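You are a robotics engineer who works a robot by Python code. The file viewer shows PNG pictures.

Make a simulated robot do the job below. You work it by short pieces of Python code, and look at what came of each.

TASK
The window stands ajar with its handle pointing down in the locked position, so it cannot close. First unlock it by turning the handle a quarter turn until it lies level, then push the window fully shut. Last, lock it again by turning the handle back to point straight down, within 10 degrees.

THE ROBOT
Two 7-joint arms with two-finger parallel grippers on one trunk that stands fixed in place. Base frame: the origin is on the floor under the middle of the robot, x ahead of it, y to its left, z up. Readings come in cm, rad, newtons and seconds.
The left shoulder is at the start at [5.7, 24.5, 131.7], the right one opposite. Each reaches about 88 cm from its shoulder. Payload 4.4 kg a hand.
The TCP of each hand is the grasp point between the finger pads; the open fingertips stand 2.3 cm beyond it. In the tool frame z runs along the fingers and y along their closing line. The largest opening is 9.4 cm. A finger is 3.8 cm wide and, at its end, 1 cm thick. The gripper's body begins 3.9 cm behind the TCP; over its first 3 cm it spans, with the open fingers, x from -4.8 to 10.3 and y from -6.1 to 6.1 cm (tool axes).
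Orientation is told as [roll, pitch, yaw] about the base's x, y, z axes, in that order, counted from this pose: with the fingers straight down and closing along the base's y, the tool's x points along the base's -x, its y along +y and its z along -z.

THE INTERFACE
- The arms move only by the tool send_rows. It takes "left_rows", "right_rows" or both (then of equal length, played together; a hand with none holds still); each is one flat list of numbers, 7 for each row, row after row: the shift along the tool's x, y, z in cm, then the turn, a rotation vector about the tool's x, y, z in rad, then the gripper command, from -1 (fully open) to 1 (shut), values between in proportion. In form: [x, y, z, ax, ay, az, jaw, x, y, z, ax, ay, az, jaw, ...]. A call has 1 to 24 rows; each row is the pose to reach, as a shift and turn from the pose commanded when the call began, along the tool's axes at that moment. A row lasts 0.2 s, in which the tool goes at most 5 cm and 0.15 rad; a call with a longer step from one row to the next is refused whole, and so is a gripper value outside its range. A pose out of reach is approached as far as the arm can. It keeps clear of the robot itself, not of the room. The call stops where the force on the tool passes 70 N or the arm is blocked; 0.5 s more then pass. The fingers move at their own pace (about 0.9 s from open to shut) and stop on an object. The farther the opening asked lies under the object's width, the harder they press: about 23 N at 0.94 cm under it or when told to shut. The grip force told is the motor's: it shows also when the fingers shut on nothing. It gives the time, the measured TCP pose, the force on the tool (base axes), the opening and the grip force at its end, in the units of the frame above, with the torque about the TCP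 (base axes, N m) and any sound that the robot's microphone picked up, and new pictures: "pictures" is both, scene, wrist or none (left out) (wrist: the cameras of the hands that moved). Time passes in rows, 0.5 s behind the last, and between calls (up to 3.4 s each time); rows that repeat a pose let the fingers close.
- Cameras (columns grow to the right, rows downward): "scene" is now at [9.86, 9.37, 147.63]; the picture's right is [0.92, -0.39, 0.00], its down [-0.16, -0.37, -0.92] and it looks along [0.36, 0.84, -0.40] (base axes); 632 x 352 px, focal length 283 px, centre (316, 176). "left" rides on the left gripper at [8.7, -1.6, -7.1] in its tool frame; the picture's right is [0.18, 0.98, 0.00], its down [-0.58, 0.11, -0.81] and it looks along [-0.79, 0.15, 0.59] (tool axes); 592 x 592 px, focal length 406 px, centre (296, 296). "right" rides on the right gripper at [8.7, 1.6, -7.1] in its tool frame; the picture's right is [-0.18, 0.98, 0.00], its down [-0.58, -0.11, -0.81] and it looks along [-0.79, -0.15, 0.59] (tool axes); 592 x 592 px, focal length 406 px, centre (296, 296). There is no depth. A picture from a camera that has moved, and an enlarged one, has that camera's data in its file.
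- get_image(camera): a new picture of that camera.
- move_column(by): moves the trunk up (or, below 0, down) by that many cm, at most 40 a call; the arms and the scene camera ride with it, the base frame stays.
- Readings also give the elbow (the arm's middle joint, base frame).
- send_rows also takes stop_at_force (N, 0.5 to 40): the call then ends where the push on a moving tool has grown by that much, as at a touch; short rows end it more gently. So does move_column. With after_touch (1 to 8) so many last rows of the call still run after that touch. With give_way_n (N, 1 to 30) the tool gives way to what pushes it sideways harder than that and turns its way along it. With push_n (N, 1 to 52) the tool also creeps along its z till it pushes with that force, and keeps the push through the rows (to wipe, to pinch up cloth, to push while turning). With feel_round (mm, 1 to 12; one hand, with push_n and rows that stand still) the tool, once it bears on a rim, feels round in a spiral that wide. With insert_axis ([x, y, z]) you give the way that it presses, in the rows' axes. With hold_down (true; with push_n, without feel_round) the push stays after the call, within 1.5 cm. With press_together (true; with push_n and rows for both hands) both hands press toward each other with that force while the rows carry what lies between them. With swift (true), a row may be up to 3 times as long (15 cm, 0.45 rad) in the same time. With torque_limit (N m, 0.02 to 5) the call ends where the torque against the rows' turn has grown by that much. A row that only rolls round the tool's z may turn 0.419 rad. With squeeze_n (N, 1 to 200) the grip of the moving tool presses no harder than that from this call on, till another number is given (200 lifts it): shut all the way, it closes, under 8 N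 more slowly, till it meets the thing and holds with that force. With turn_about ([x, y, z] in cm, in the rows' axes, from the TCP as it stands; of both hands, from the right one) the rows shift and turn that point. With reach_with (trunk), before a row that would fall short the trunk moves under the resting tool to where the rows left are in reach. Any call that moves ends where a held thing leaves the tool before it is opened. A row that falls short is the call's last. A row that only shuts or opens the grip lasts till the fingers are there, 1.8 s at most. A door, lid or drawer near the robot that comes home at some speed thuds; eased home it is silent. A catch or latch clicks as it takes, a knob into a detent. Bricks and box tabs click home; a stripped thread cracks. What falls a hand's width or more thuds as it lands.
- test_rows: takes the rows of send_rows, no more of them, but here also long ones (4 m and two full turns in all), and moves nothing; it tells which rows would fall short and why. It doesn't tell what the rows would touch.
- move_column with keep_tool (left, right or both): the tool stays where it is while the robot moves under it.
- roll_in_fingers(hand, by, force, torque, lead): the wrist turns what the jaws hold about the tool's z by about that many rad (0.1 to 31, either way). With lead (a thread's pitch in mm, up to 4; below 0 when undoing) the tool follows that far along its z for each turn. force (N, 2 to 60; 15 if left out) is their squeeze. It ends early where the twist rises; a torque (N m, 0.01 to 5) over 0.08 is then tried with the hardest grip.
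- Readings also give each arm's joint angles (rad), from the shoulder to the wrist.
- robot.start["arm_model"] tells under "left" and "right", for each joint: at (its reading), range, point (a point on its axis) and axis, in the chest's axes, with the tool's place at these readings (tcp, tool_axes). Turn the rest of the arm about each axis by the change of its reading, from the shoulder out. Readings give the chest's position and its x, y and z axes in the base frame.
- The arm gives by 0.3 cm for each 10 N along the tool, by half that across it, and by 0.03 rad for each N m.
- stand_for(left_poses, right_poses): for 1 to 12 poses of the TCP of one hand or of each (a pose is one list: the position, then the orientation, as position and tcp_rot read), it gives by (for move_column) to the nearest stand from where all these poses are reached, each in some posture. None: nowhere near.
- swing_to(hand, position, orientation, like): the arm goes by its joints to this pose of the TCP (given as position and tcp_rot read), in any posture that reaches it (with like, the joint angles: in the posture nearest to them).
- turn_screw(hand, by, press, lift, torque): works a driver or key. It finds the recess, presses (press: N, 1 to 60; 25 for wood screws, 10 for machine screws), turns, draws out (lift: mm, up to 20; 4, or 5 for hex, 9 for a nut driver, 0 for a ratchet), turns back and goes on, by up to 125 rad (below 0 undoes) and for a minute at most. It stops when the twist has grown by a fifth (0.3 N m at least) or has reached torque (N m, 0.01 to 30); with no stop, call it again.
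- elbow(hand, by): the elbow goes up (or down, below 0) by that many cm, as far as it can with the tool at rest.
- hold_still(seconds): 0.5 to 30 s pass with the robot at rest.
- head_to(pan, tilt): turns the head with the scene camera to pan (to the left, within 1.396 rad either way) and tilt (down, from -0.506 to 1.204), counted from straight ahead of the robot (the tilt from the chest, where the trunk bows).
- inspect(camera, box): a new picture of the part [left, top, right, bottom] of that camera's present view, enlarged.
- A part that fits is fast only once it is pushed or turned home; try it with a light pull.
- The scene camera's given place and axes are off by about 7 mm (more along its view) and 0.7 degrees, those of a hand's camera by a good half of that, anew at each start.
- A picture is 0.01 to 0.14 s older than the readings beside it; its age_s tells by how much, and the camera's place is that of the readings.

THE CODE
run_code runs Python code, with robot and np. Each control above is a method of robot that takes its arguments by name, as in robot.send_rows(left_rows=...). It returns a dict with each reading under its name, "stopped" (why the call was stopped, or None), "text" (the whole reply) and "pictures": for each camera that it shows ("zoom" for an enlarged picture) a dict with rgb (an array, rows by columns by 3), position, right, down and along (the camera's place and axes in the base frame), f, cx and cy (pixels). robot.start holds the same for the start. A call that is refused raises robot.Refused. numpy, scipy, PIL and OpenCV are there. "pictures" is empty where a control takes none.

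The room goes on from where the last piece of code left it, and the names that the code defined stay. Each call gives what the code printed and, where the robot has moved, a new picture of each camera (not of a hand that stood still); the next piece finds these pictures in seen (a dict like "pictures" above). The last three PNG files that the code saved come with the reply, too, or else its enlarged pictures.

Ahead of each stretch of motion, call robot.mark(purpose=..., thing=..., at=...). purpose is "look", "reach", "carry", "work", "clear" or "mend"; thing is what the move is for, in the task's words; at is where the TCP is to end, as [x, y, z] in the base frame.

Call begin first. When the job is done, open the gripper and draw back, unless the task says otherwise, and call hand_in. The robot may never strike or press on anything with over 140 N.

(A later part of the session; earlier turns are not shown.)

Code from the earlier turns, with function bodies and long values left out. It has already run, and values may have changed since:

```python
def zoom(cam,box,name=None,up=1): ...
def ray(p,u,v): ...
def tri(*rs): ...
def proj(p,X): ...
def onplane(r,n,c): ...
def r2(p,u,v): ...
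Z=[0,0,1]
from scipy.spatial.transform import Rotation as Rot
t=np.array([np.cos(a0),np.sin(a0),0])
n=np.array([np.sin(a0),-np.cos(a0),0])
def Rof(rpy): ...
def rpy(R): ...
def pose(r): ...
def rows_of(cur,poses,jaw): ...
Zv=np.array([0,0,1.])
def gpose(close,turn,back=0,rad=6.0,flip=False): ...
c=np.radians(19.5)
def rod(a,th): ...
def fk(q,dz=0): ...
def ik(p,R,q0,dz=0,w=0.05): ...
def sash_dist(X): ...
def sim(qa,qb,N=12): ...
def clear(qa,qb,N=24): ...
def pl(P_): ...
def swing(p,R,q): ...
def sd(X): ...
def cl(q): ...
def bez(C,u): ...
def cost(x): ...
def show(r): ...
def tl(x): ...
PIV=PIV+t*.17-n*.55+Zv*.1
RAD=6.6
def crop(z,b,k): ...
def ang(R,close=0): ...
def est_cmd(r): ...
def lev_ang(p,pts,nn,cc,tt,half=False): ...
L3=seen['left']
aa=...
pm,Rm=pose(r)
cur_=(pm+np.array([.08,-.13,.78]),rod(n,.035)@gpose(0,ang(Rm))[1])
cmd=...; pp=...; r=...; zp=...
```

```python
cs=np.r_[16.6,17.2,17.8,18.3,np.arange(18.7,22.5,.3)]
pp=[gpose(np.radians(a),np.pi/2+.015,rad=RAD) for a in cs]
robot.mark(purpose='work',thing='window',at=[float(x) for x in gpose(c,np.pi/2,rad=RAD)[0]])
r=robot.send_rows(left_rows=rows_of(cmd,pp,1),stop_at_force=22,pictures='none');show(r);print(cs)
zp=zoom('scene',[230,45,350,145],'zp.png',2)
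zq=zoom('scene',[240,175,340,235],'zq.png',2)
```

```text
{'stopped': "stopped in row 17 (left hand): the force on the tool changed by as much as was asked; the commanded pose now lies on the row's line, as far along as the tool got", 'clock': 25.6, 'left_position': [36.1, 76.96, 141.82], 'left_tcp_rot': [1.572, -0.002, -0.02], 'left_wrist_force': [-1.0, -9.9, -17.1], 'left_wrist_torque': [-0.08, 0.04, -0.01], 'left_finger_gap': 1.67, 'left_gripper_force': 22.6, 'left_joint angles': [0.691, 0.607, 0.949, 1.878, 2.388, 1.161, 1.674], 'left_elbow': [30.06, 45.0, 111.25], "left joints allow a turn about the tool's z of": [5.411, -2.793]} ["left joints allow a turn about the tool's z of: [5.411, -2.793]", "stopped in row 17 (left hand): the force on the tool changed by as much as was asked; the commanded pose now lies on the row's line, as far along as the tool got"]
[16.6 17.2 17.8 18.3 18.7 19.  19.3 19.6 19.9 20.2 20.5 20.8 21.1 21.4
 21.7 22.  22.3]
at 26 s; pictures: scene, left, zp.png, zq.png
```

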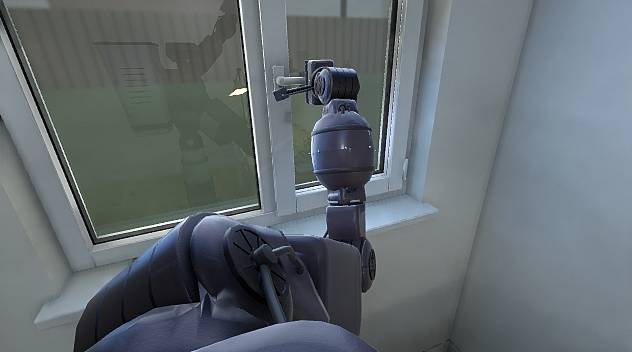

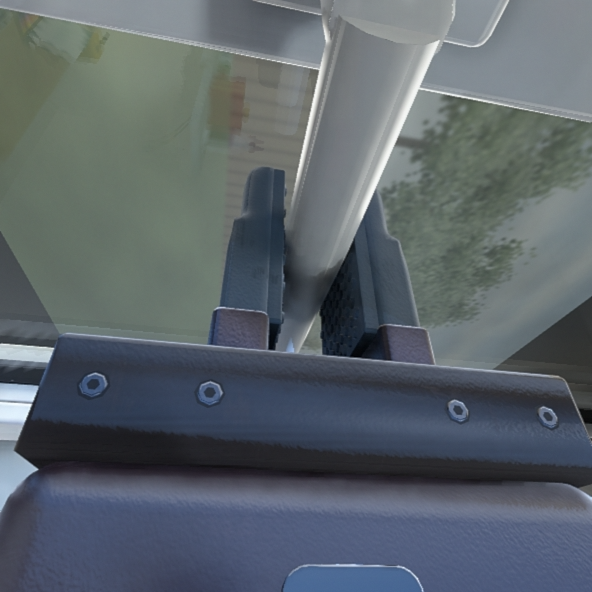

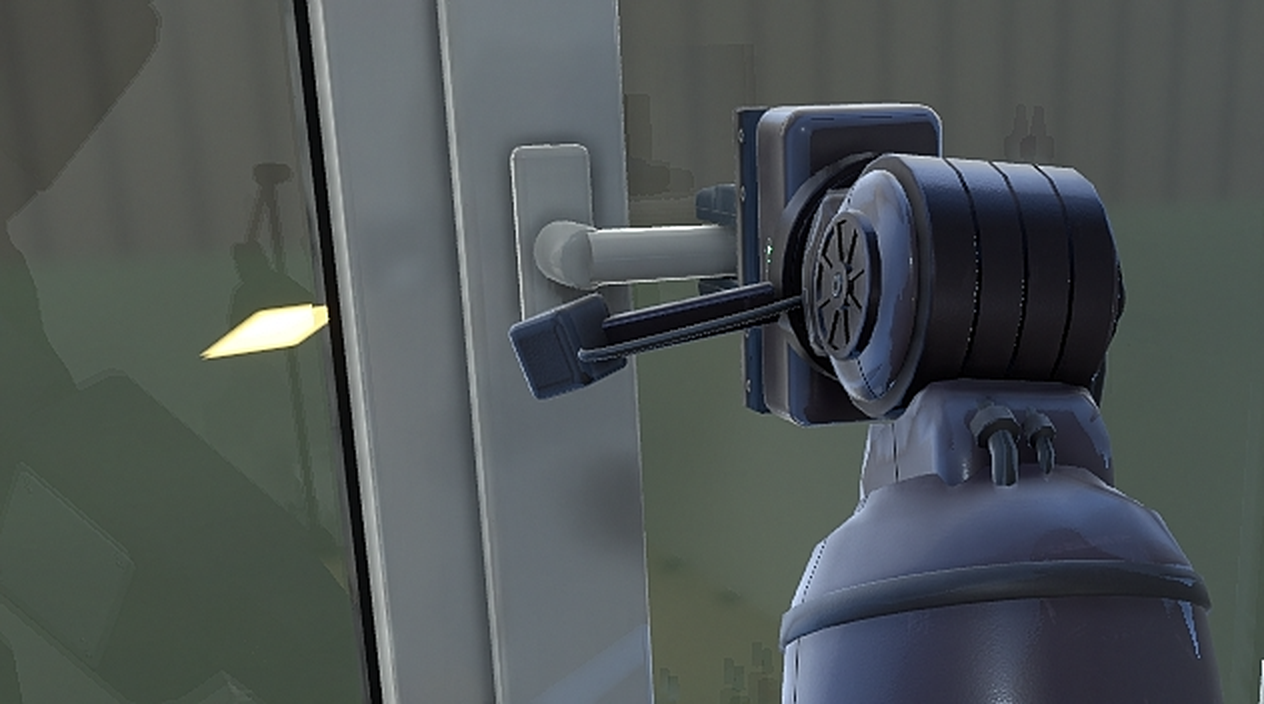

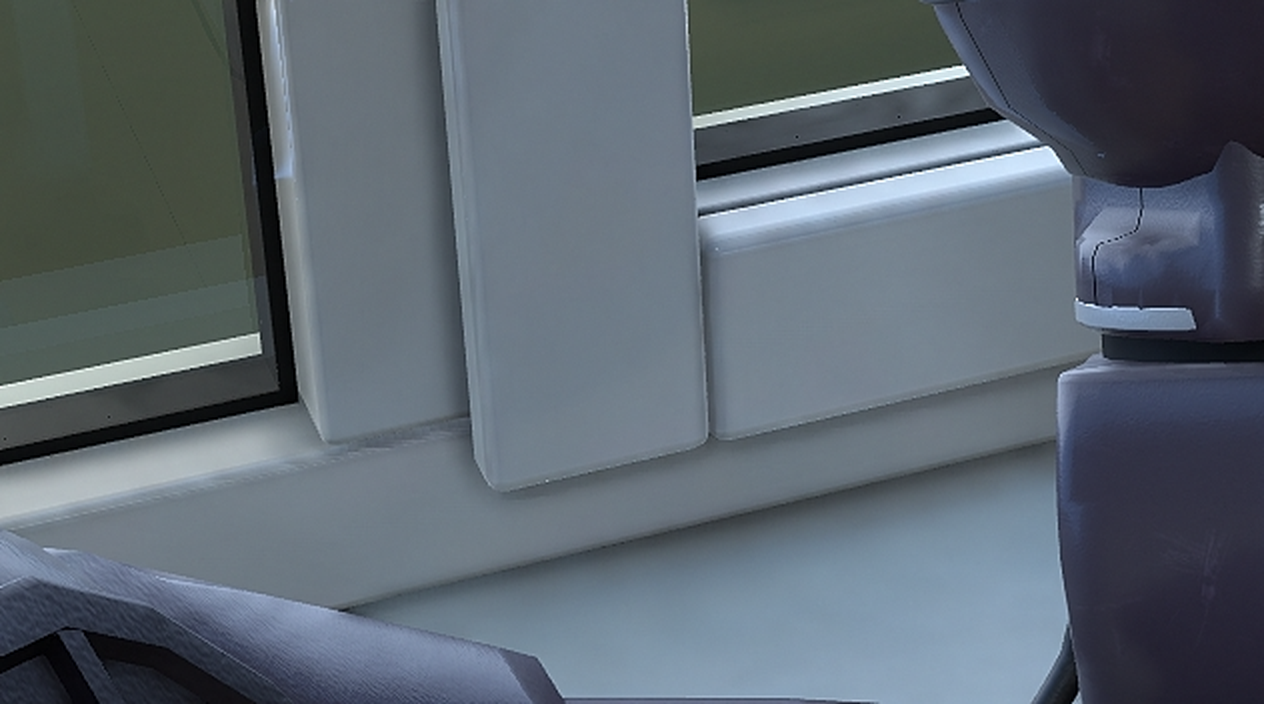

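```python
zr=zoom('scene',[350,150,460,235],'zr.png',2)
A=onplane(r2(zq,500,492),Z,103.2);B=onplane(r2(zq,706,444),Z,103.2);Cx=onplane(r2(zq,1090,358),Z,103.2)
f1=onplane(r2(zq,345,608),Z,99.7);f2=onplane(r2(zq,1054,439),Z,99.7)
print(A,B,Cx,f1,f2)
far=onplane(r2(zr,607,320),Z,103.2);fc=onplane(r2(zr,637,362),Z,99.7)
dg=lambda a,b:np.degrees(np.arctan2(*(b-a)[[1,0]]))
print(far,fc,dg(A,far),dg(f1,fc),dg(A,Cx),dg(f1,f2))
for a in (19.5,20,20.5,21,21.5,22): print(a,gpose(np.radians(a),np.pi/2+.015,rad=RAD)[0])
print(r['text'])
```

```text
[ 27.45  79.24 103.2 ] [ 32.96  79.42 103.2 ] [ 43.94  79.6  103.2 ] [23.65 80.93 99.7 ] [43.77 81.43 99.7 ]
[ 72.9   80.43 103.2 ] [76.37 82.08 99.7 ] 1.4954959849440648 1.2478270780596377 1.2477777279739743 1.4377314084263182
19.5 [ 36.3   76.51 141.65]
20 [ 36.27  76.83 141.65]
20.5 [ 36.24  77.14 141.65]
21 [ 36.21  77.46 141.65]
21.5 [ 36.19  77.78 141.65]
22 [ 36.16  78.1  141.65]
clock: 25.6
left_position: [36.1, 76.96, 141.82]
left_tcp_rot: [1.572, -0.002, -0.02]
left_wrist_force: [-1.0, -9.9, -17.1]
left_wrist_torque: [-0.08, 0.04, -0.01]
left_finger_gap: 1.67
left_gripper_force: 22.6
left_joint angles: [0.691, 0.607, 0.949, 1.878, 2.388, 1.161, 1.674]
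left_elbow: [30.06, 45.0, 111.25]
right_position: [38.34, 6.91, 159.48]
right_tcp_rot: [0.002, -0.001, -0.001]
right_wrist_force: [0.8, -0.2, 0.3]
right_wrist_torque: [0.0, 0.02, 0.03]
right_finger_gap: 9.4
right_gripper_force: 0.0
right_joint angles: [2.318, 0.625, -1.173, 1.377, -0.806, 1.911, -1.665]
right_elbow: [32.83, -24.88, 162.16]
left joints allow a turn about the tool's z of: [5.411, -2.793]
trunk travel left (down, up): [-32.4, 6.4]
chest position: [3.32, 0.02, 131.69]
chest axes: [[1.0, 0.0, -0.0082], [0.0, 1.0, 0.0], [0.0082, 0.0, 1.0]]
head pan, tilt: [1.173, 0.414]
stopped in row 17 (left hand): the force on the tool changed by as much as was asked; the commanded pose now lies on the row's line, as far along as the tool got
at 26 s; pictures: zr.png
```

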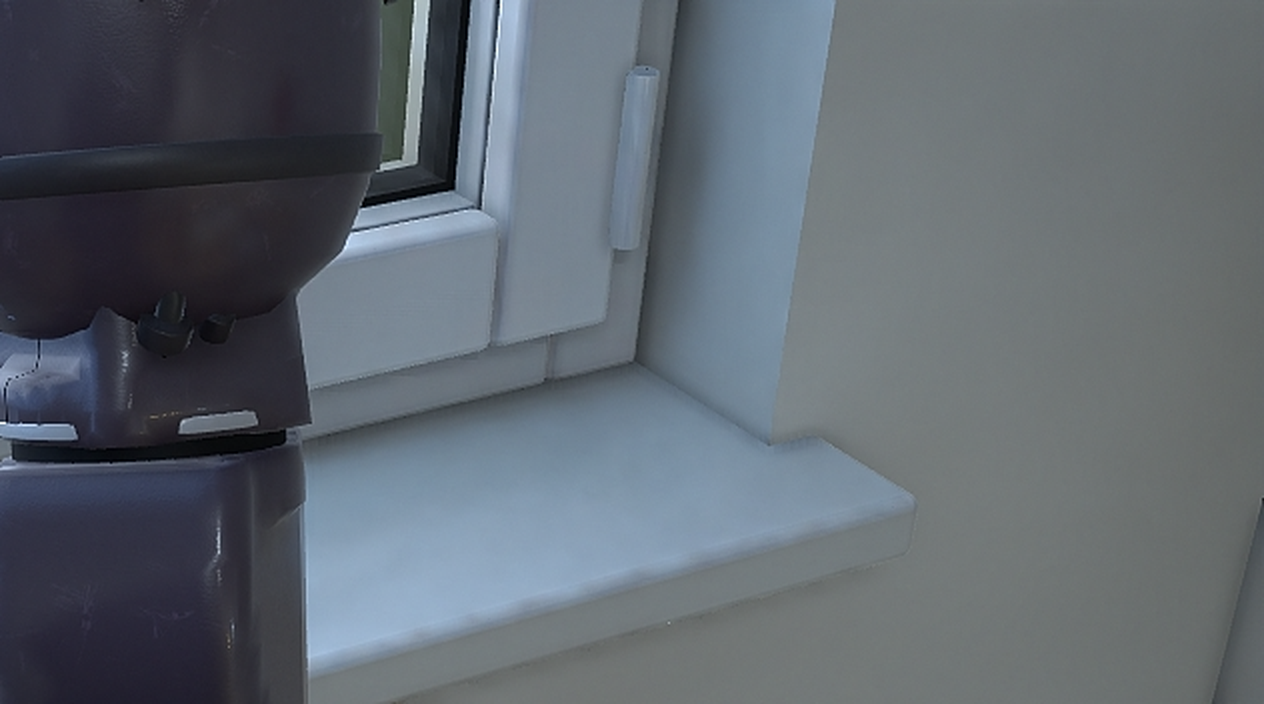

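```python
pm,Rm=pose(r)
cur_=(pm+np.array([.03,.15,.35]),gpose(np.radians(21.7),np.pi/2+.012)[1])
cc=np.radians(19.8);Rc=rod(Zv,-cc);tc=Rc@t;nc=Rc@n
PC=pm-tc*RAD;PC[2]=141.6;print(PC)
def lpose(a,push=.4): return PC+rod(nc,a)@(-Zv*RAD)-nc*push,gpose(cc,a)[1]
p1=[lpose(a) for a in (1.52,1.42,1.31,1.2,1.09,.98)]
p2=[lpose(a) for a in np.r_[np.linspace(.89,.0,11),-.06,-.11,-.15]]
print(robot.test_rows(left_rows=rows_of(cur_,p1+p2,1))['text'])
robot.mark(purpose='work',thing='window handle',at=[float(x) for x in lpose(0,0)[0]])
r=robot.send_rows(left_rows=rows_of(cur_,p1,1),pictures='none');show(r);cmd=p1[-1];print(cmd[0])
if r['stopped'] is None and np.linalg.norm(r['left_wrist_force'])<50 and r['left_wrist_force'][1]<-3:
    r=robot.send_rows(left_rows=rows_of(cmd,p2,1),stop_at_force=40,pictures='none');show(r)
    if r['stopped'] is None: cmd=p2[-1]
print(cmd[0],ang(pose(r)[1],cc))
zp=zoom('scene',[230,45,350,145],'zp.png',2)
```

```text
[ 29.5   76.87 141.6 ]
every row is in reach
{'stopped': None, 'clock': 27.1, 'left_position': [35.5, 77.06, 139.21], 'left_tcp_rot': [1.594, 0.565, 0.018], 'left_wrist_force': [15.6, -0.3, 25.6], 'left_wrist_torque': [0.05, -0.91, -0.19], 'left_finger_gap': 2.26, 'left_gripper_force': 22.6, 'left_joint angles': [0.494, 0.668, 0.874, 1.89, 2.424, 1.237, 1.309], 'left_elbow': [23.9, 47.87, 108.49], "left joints allow a turn about the tool's z of": [4.887, -3.316]} ["left joints allow a turn about the tool's z of: [4.887, -3.316]"]
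[ 34.98  77.34 137.92]
[ 34.98  77.34 137.92] 1.0057926412255267
at 27 s; pictures: scene, left, zp.png
```

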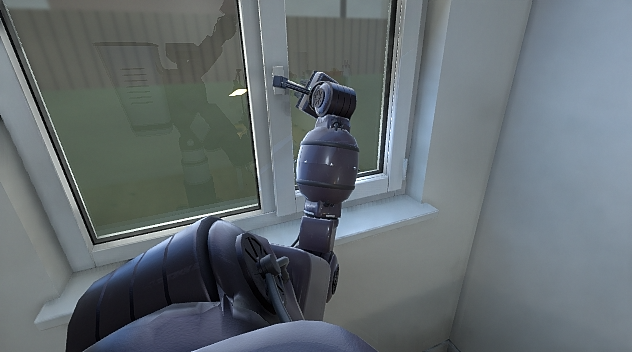

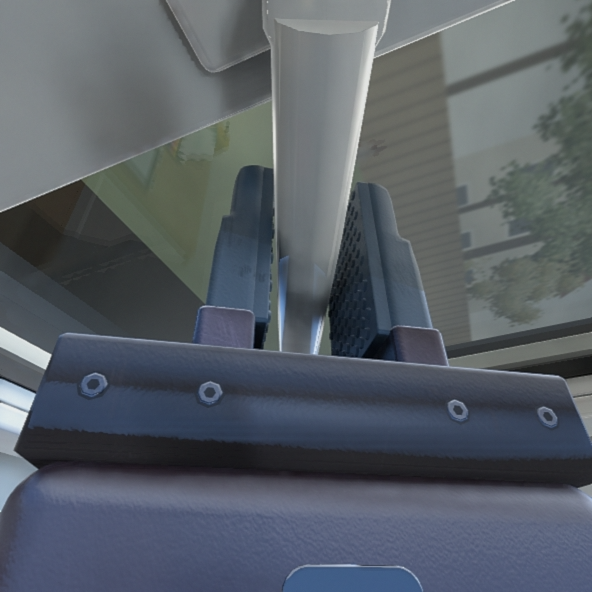

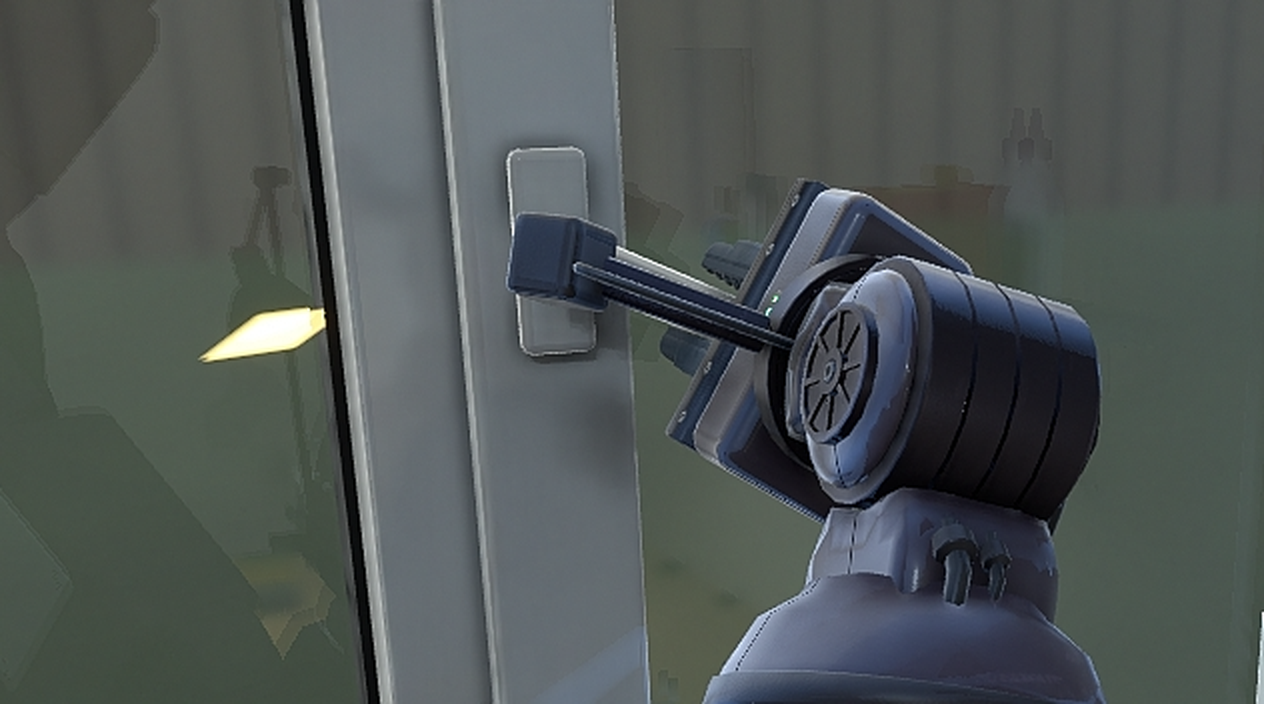

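```python
p2=[lpose(a,.8) for a in np.r_[np.linspace(.9,.0,11),-.06,-.11,-.15]]
robot.mark(purpose='work',thing='window handle',at=[float(x) for x in lpose(0,0)[0]])
r=robot.send_rows(left_rows=rows_of(cmd,p2,1),stop_at_force=25,pictures='none');show(r)
if r['stopped'] is None: cmd=p2[-1]
print(cmd[0],ang(pose(r)[1],cc))
zp=zoom('scene',[230,45,350,145],'zp.png',2)
```

```text
{'stopped': None, 'clock': 30.8, 'left_position': [29.77, 77.07, 135.16], 'left_tcp_rot': [-1.603, 1.441, 3.103], 'left_wrist_force': [28.4, -11.3, -0.7], 'left_wrist_torque': [-0.2, -0.96, -0.18], 'left_finger_gap': 2.4, 'left_gripper_force': 22.7, 'left_joint angles': [0.026, 0.848, 0.843, 2.016, 2.681, 1.447, 0.508], 'left_elbow': [8.08, 54.31, 108.91], "left joints allow a turn about the tool's z of": [3.84, -4.189]} ["left joints allow a turn about the tool's z of: [3.84, -4.189]"]
[ 28.5   77.65 135.07] -0.1296191174654289
at 31 s; pictures: scene, right, left, zp.png
```

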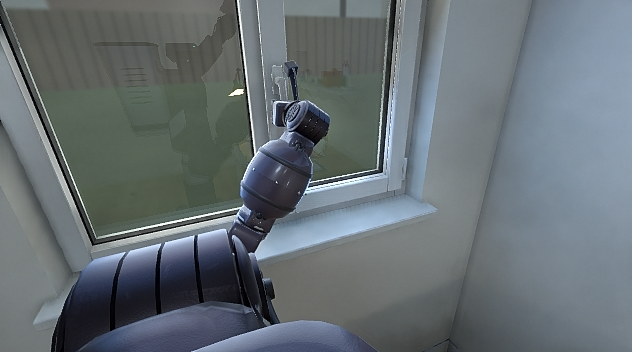

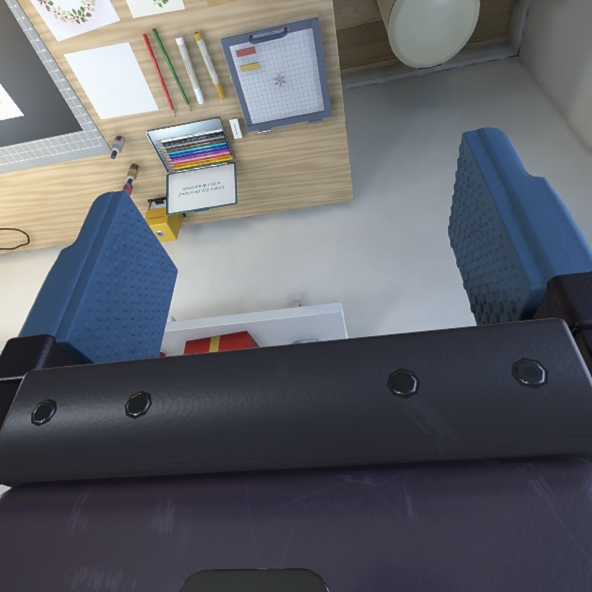

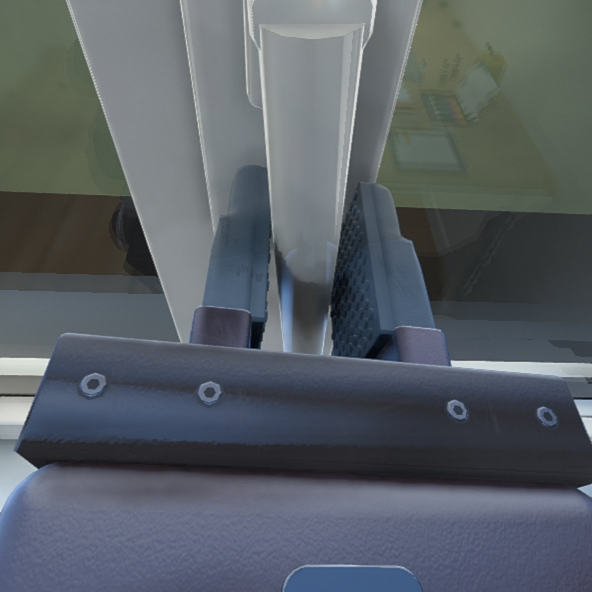

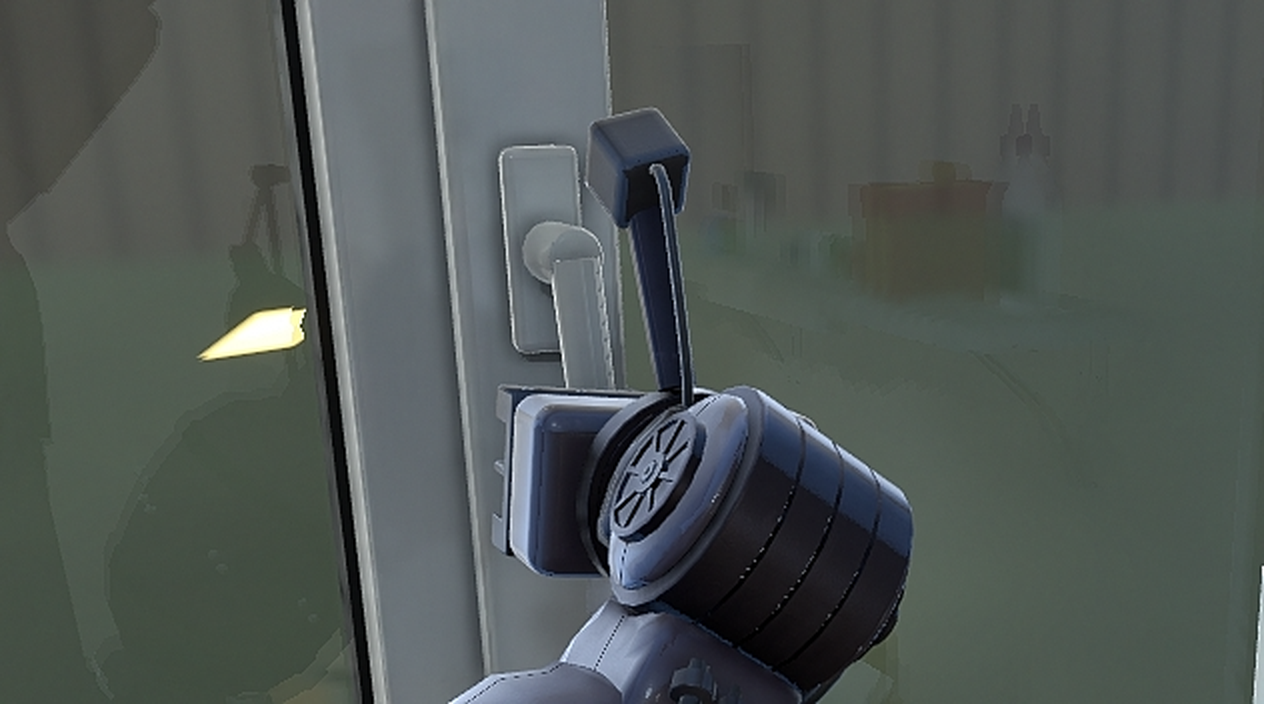

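```python
L4=seen['left']
print(lev_ang(zp,[(553,280),(566,386)],nc,nc@PC,tc,True)[0],lev_ang(zp,[(602,260),(613,386)],nc,nc@PC,tc,True)[0],'stile',lev_ang(zp,[(427,0),(486,670)],nc,nc@PC-3,tc,True)[0])
print(lev_ang(L4,[(260,50),(283,350)],nc,nc@PC-.3,tc)[0],lev_ang(L4,[(363,50),(327,350)],nc,nc@PC-.3,tc)[0],'stile',lev_ang(L4,[(180,0),(215,225)],nc,nc@PC-4,tc)[0],lev_ang(L4,[(421,0),(377,178)],nc,nc@PC-4,tc)[0])
```

```text
4.2 2.7 stile 0.9
3.9 3.4 stile 0.6 0.7
at 31 s; pictures: none, as the robot has not moved
```

```python
p0,R0_=lpose(.02,.1)
pp=[(p0,R0_),(p0,R0_)]+[(p0+nc*d+tc*e,R0_) for d,e in zip((1.2,3.5,6.5,9.5,11.8,13),(0,0,.2,.8,1.5,2))]
jaw=[.3]+[-1]*7
tx=robot.test_rows(left_rows=rows_of(cmd,pp,jaw))['text'];print(tx)
if tx.startswith('every'):
    robot.mark(purpose='clear',thing='window handle',at=[float(x) for x in pp[-1][0]])
    r=robot.send_rows(left_rows=rows_of(cmd,pp,jaw),pictures='none');show(r);cmd=pp[-1]
    zp=zoom('scene',[230,45,350,145],'zp.png',2)
    zq=zoom('scene',[240,150,430,240],'zq.png',2)
```

```text
every row is in reach
Traceback (most recent call last):
  File "code37", line 8, in <module>
    r=robot.send_rows(left_rows=rows_of(cmd,pp,jaw),pictures='none');show(r);cmd=pp[-1]
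Refused: row 1 steps farther than a row can; nothing moved
at 31 s; pictures: scene
```

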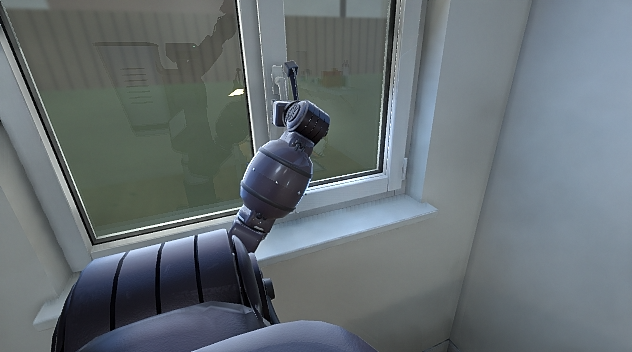

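```python
pp=[lpose(-.06,.4)]+pp;jaw=[.5,0]+[-1]*7
robot.mark(purpose='clear',thing='window handle',at=[float(x) for x in pp[-1][0]])
r=robot.send_rows(left_rows=rows_of(cmd,pp,jaw),pictures='none');show(r);cmd=pp[-1]
zp=zoom('scene',[230,45,350,145],'zp.png',2)
zq=zoom('scene',[240,150,430,240],'zq.png',2)
```

```text
{'stopped': None, 'clock': 34.0, 'left_position': [31.61, 64.13, 134.46], 'left_tcp_rot': [1.53, 1.557, -0.027], 'left_wrist_force': [0.5, -1.0, -0.3], 'left_wrist_torque': [0.02, -0.01, 0.02], 'left_finger_gap': 9.35, 'left_gripper_force': 0.1, 'left_joint angles': [0.183, 0.684, 0.632, 2.297, 2.405, 1.684, 0.489], 'left_elbow': [14.02, 49.28, 104.86], "left joints allow a turn about the tool's z of": [4.014, -2.443]} ["left joints allow a turn about the tool's z of: [4.014, -2.443]"]
at 34 s; pictures: scene, right, left, zp.png, zq.png
```

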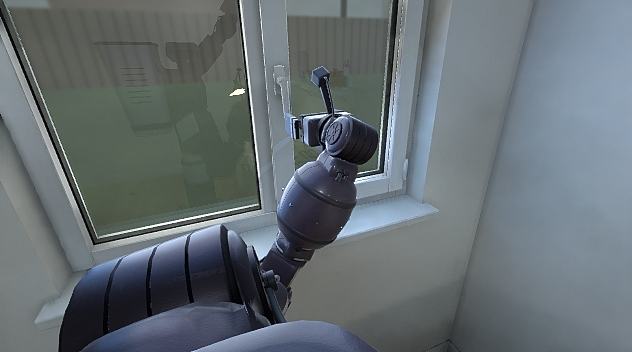

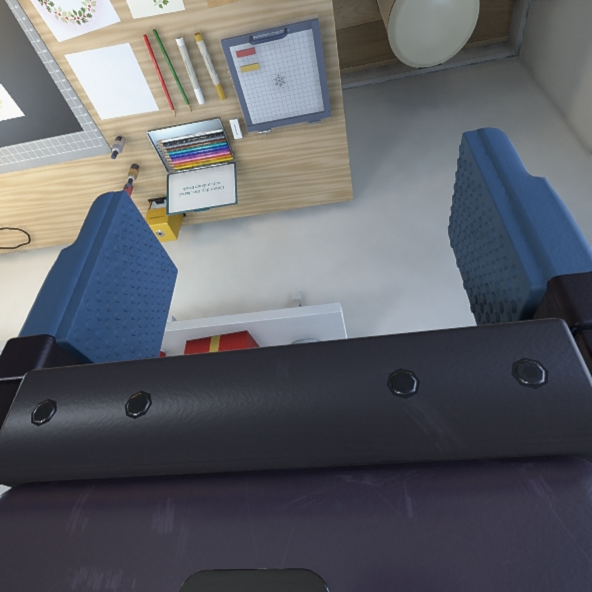

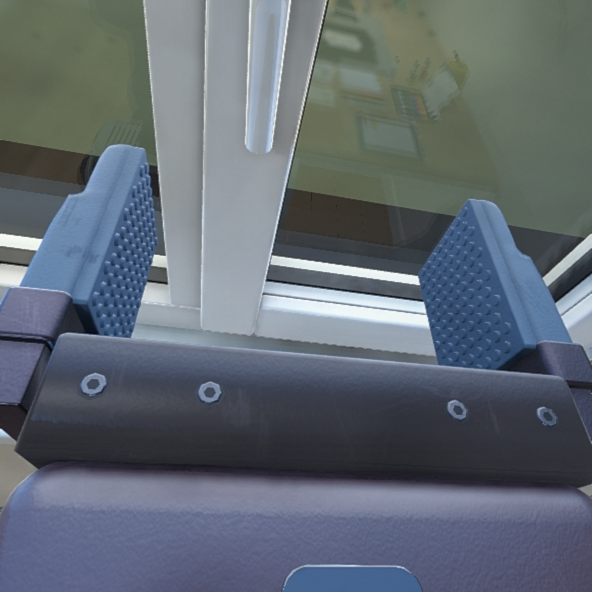

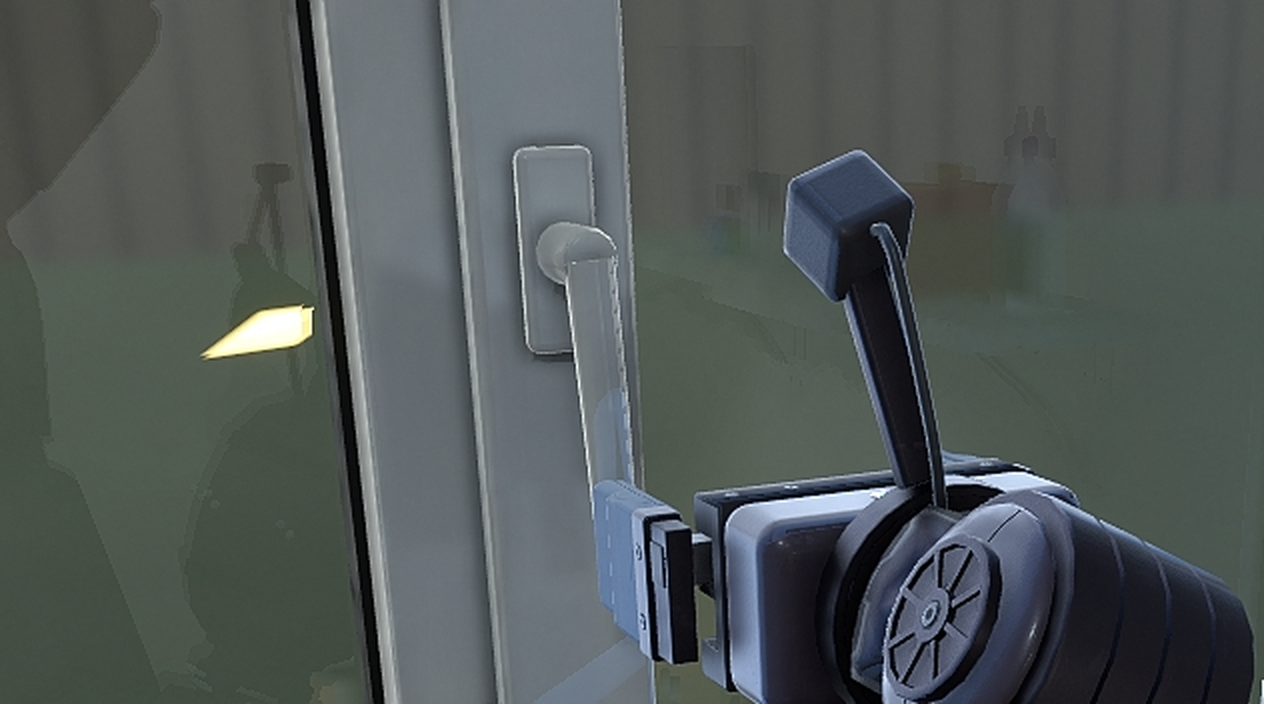

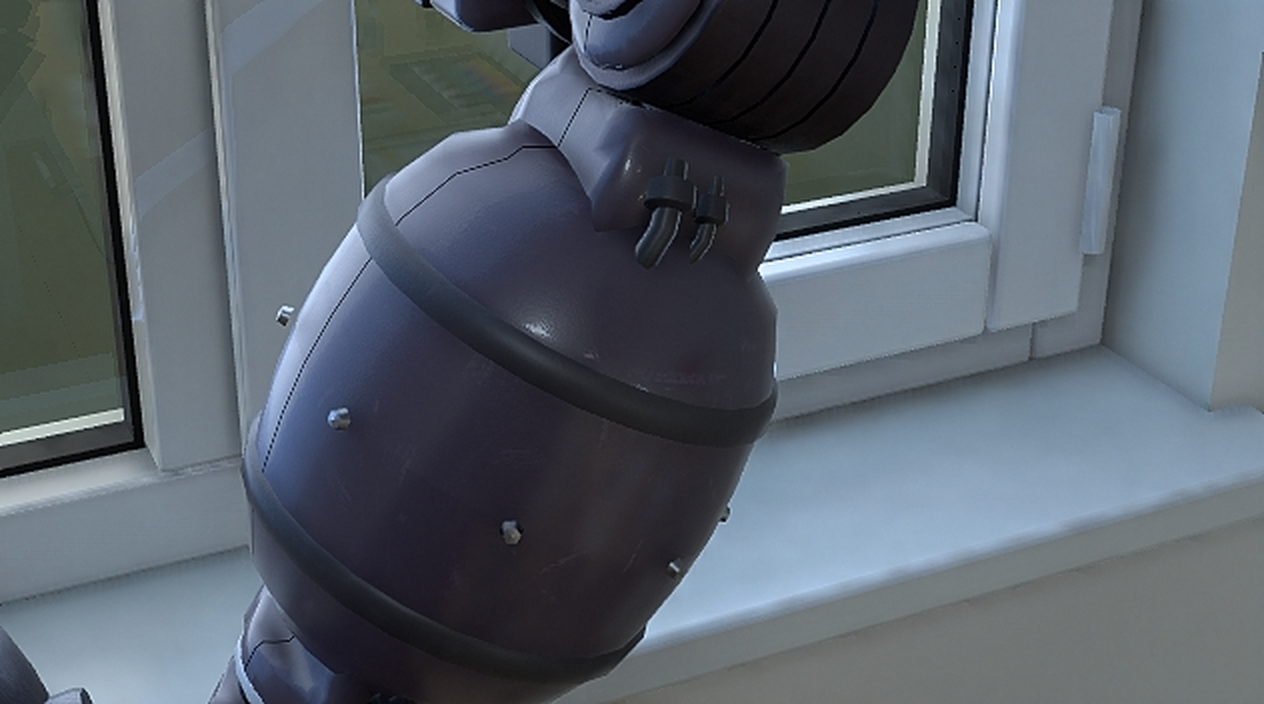

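```python
L5=seen['left']
print(lev_ang(zp,[(566,282),(592,510)],nc,nc@PC,tc,True)[0],lev_ang(zp,[(615,260),(633,480)],nc,nc@PC,tc,True)[0],'stile',lev_ang(zp,[(441,0),(501,700)],nc,nc@PC-3,tc,True)[0])
print(lev_ang(L5,[(249,0),(245,146)],nc,nc@PC,tc)[0],lev_ang(L5,[(291,0),(272,148)],nc,nc@PC,tc)[0],'stile',lev_ang(L5,[(205,0),(201,325)],nc,nc@PC-3,tc)[0])
```

```text
4.1 2.7 stile 1.1
4.2 2.2 stile 0.3
at 34 s; pictures: none, as the robot has not moved
```

Request:
hand_in()

```text
Handed in.
```

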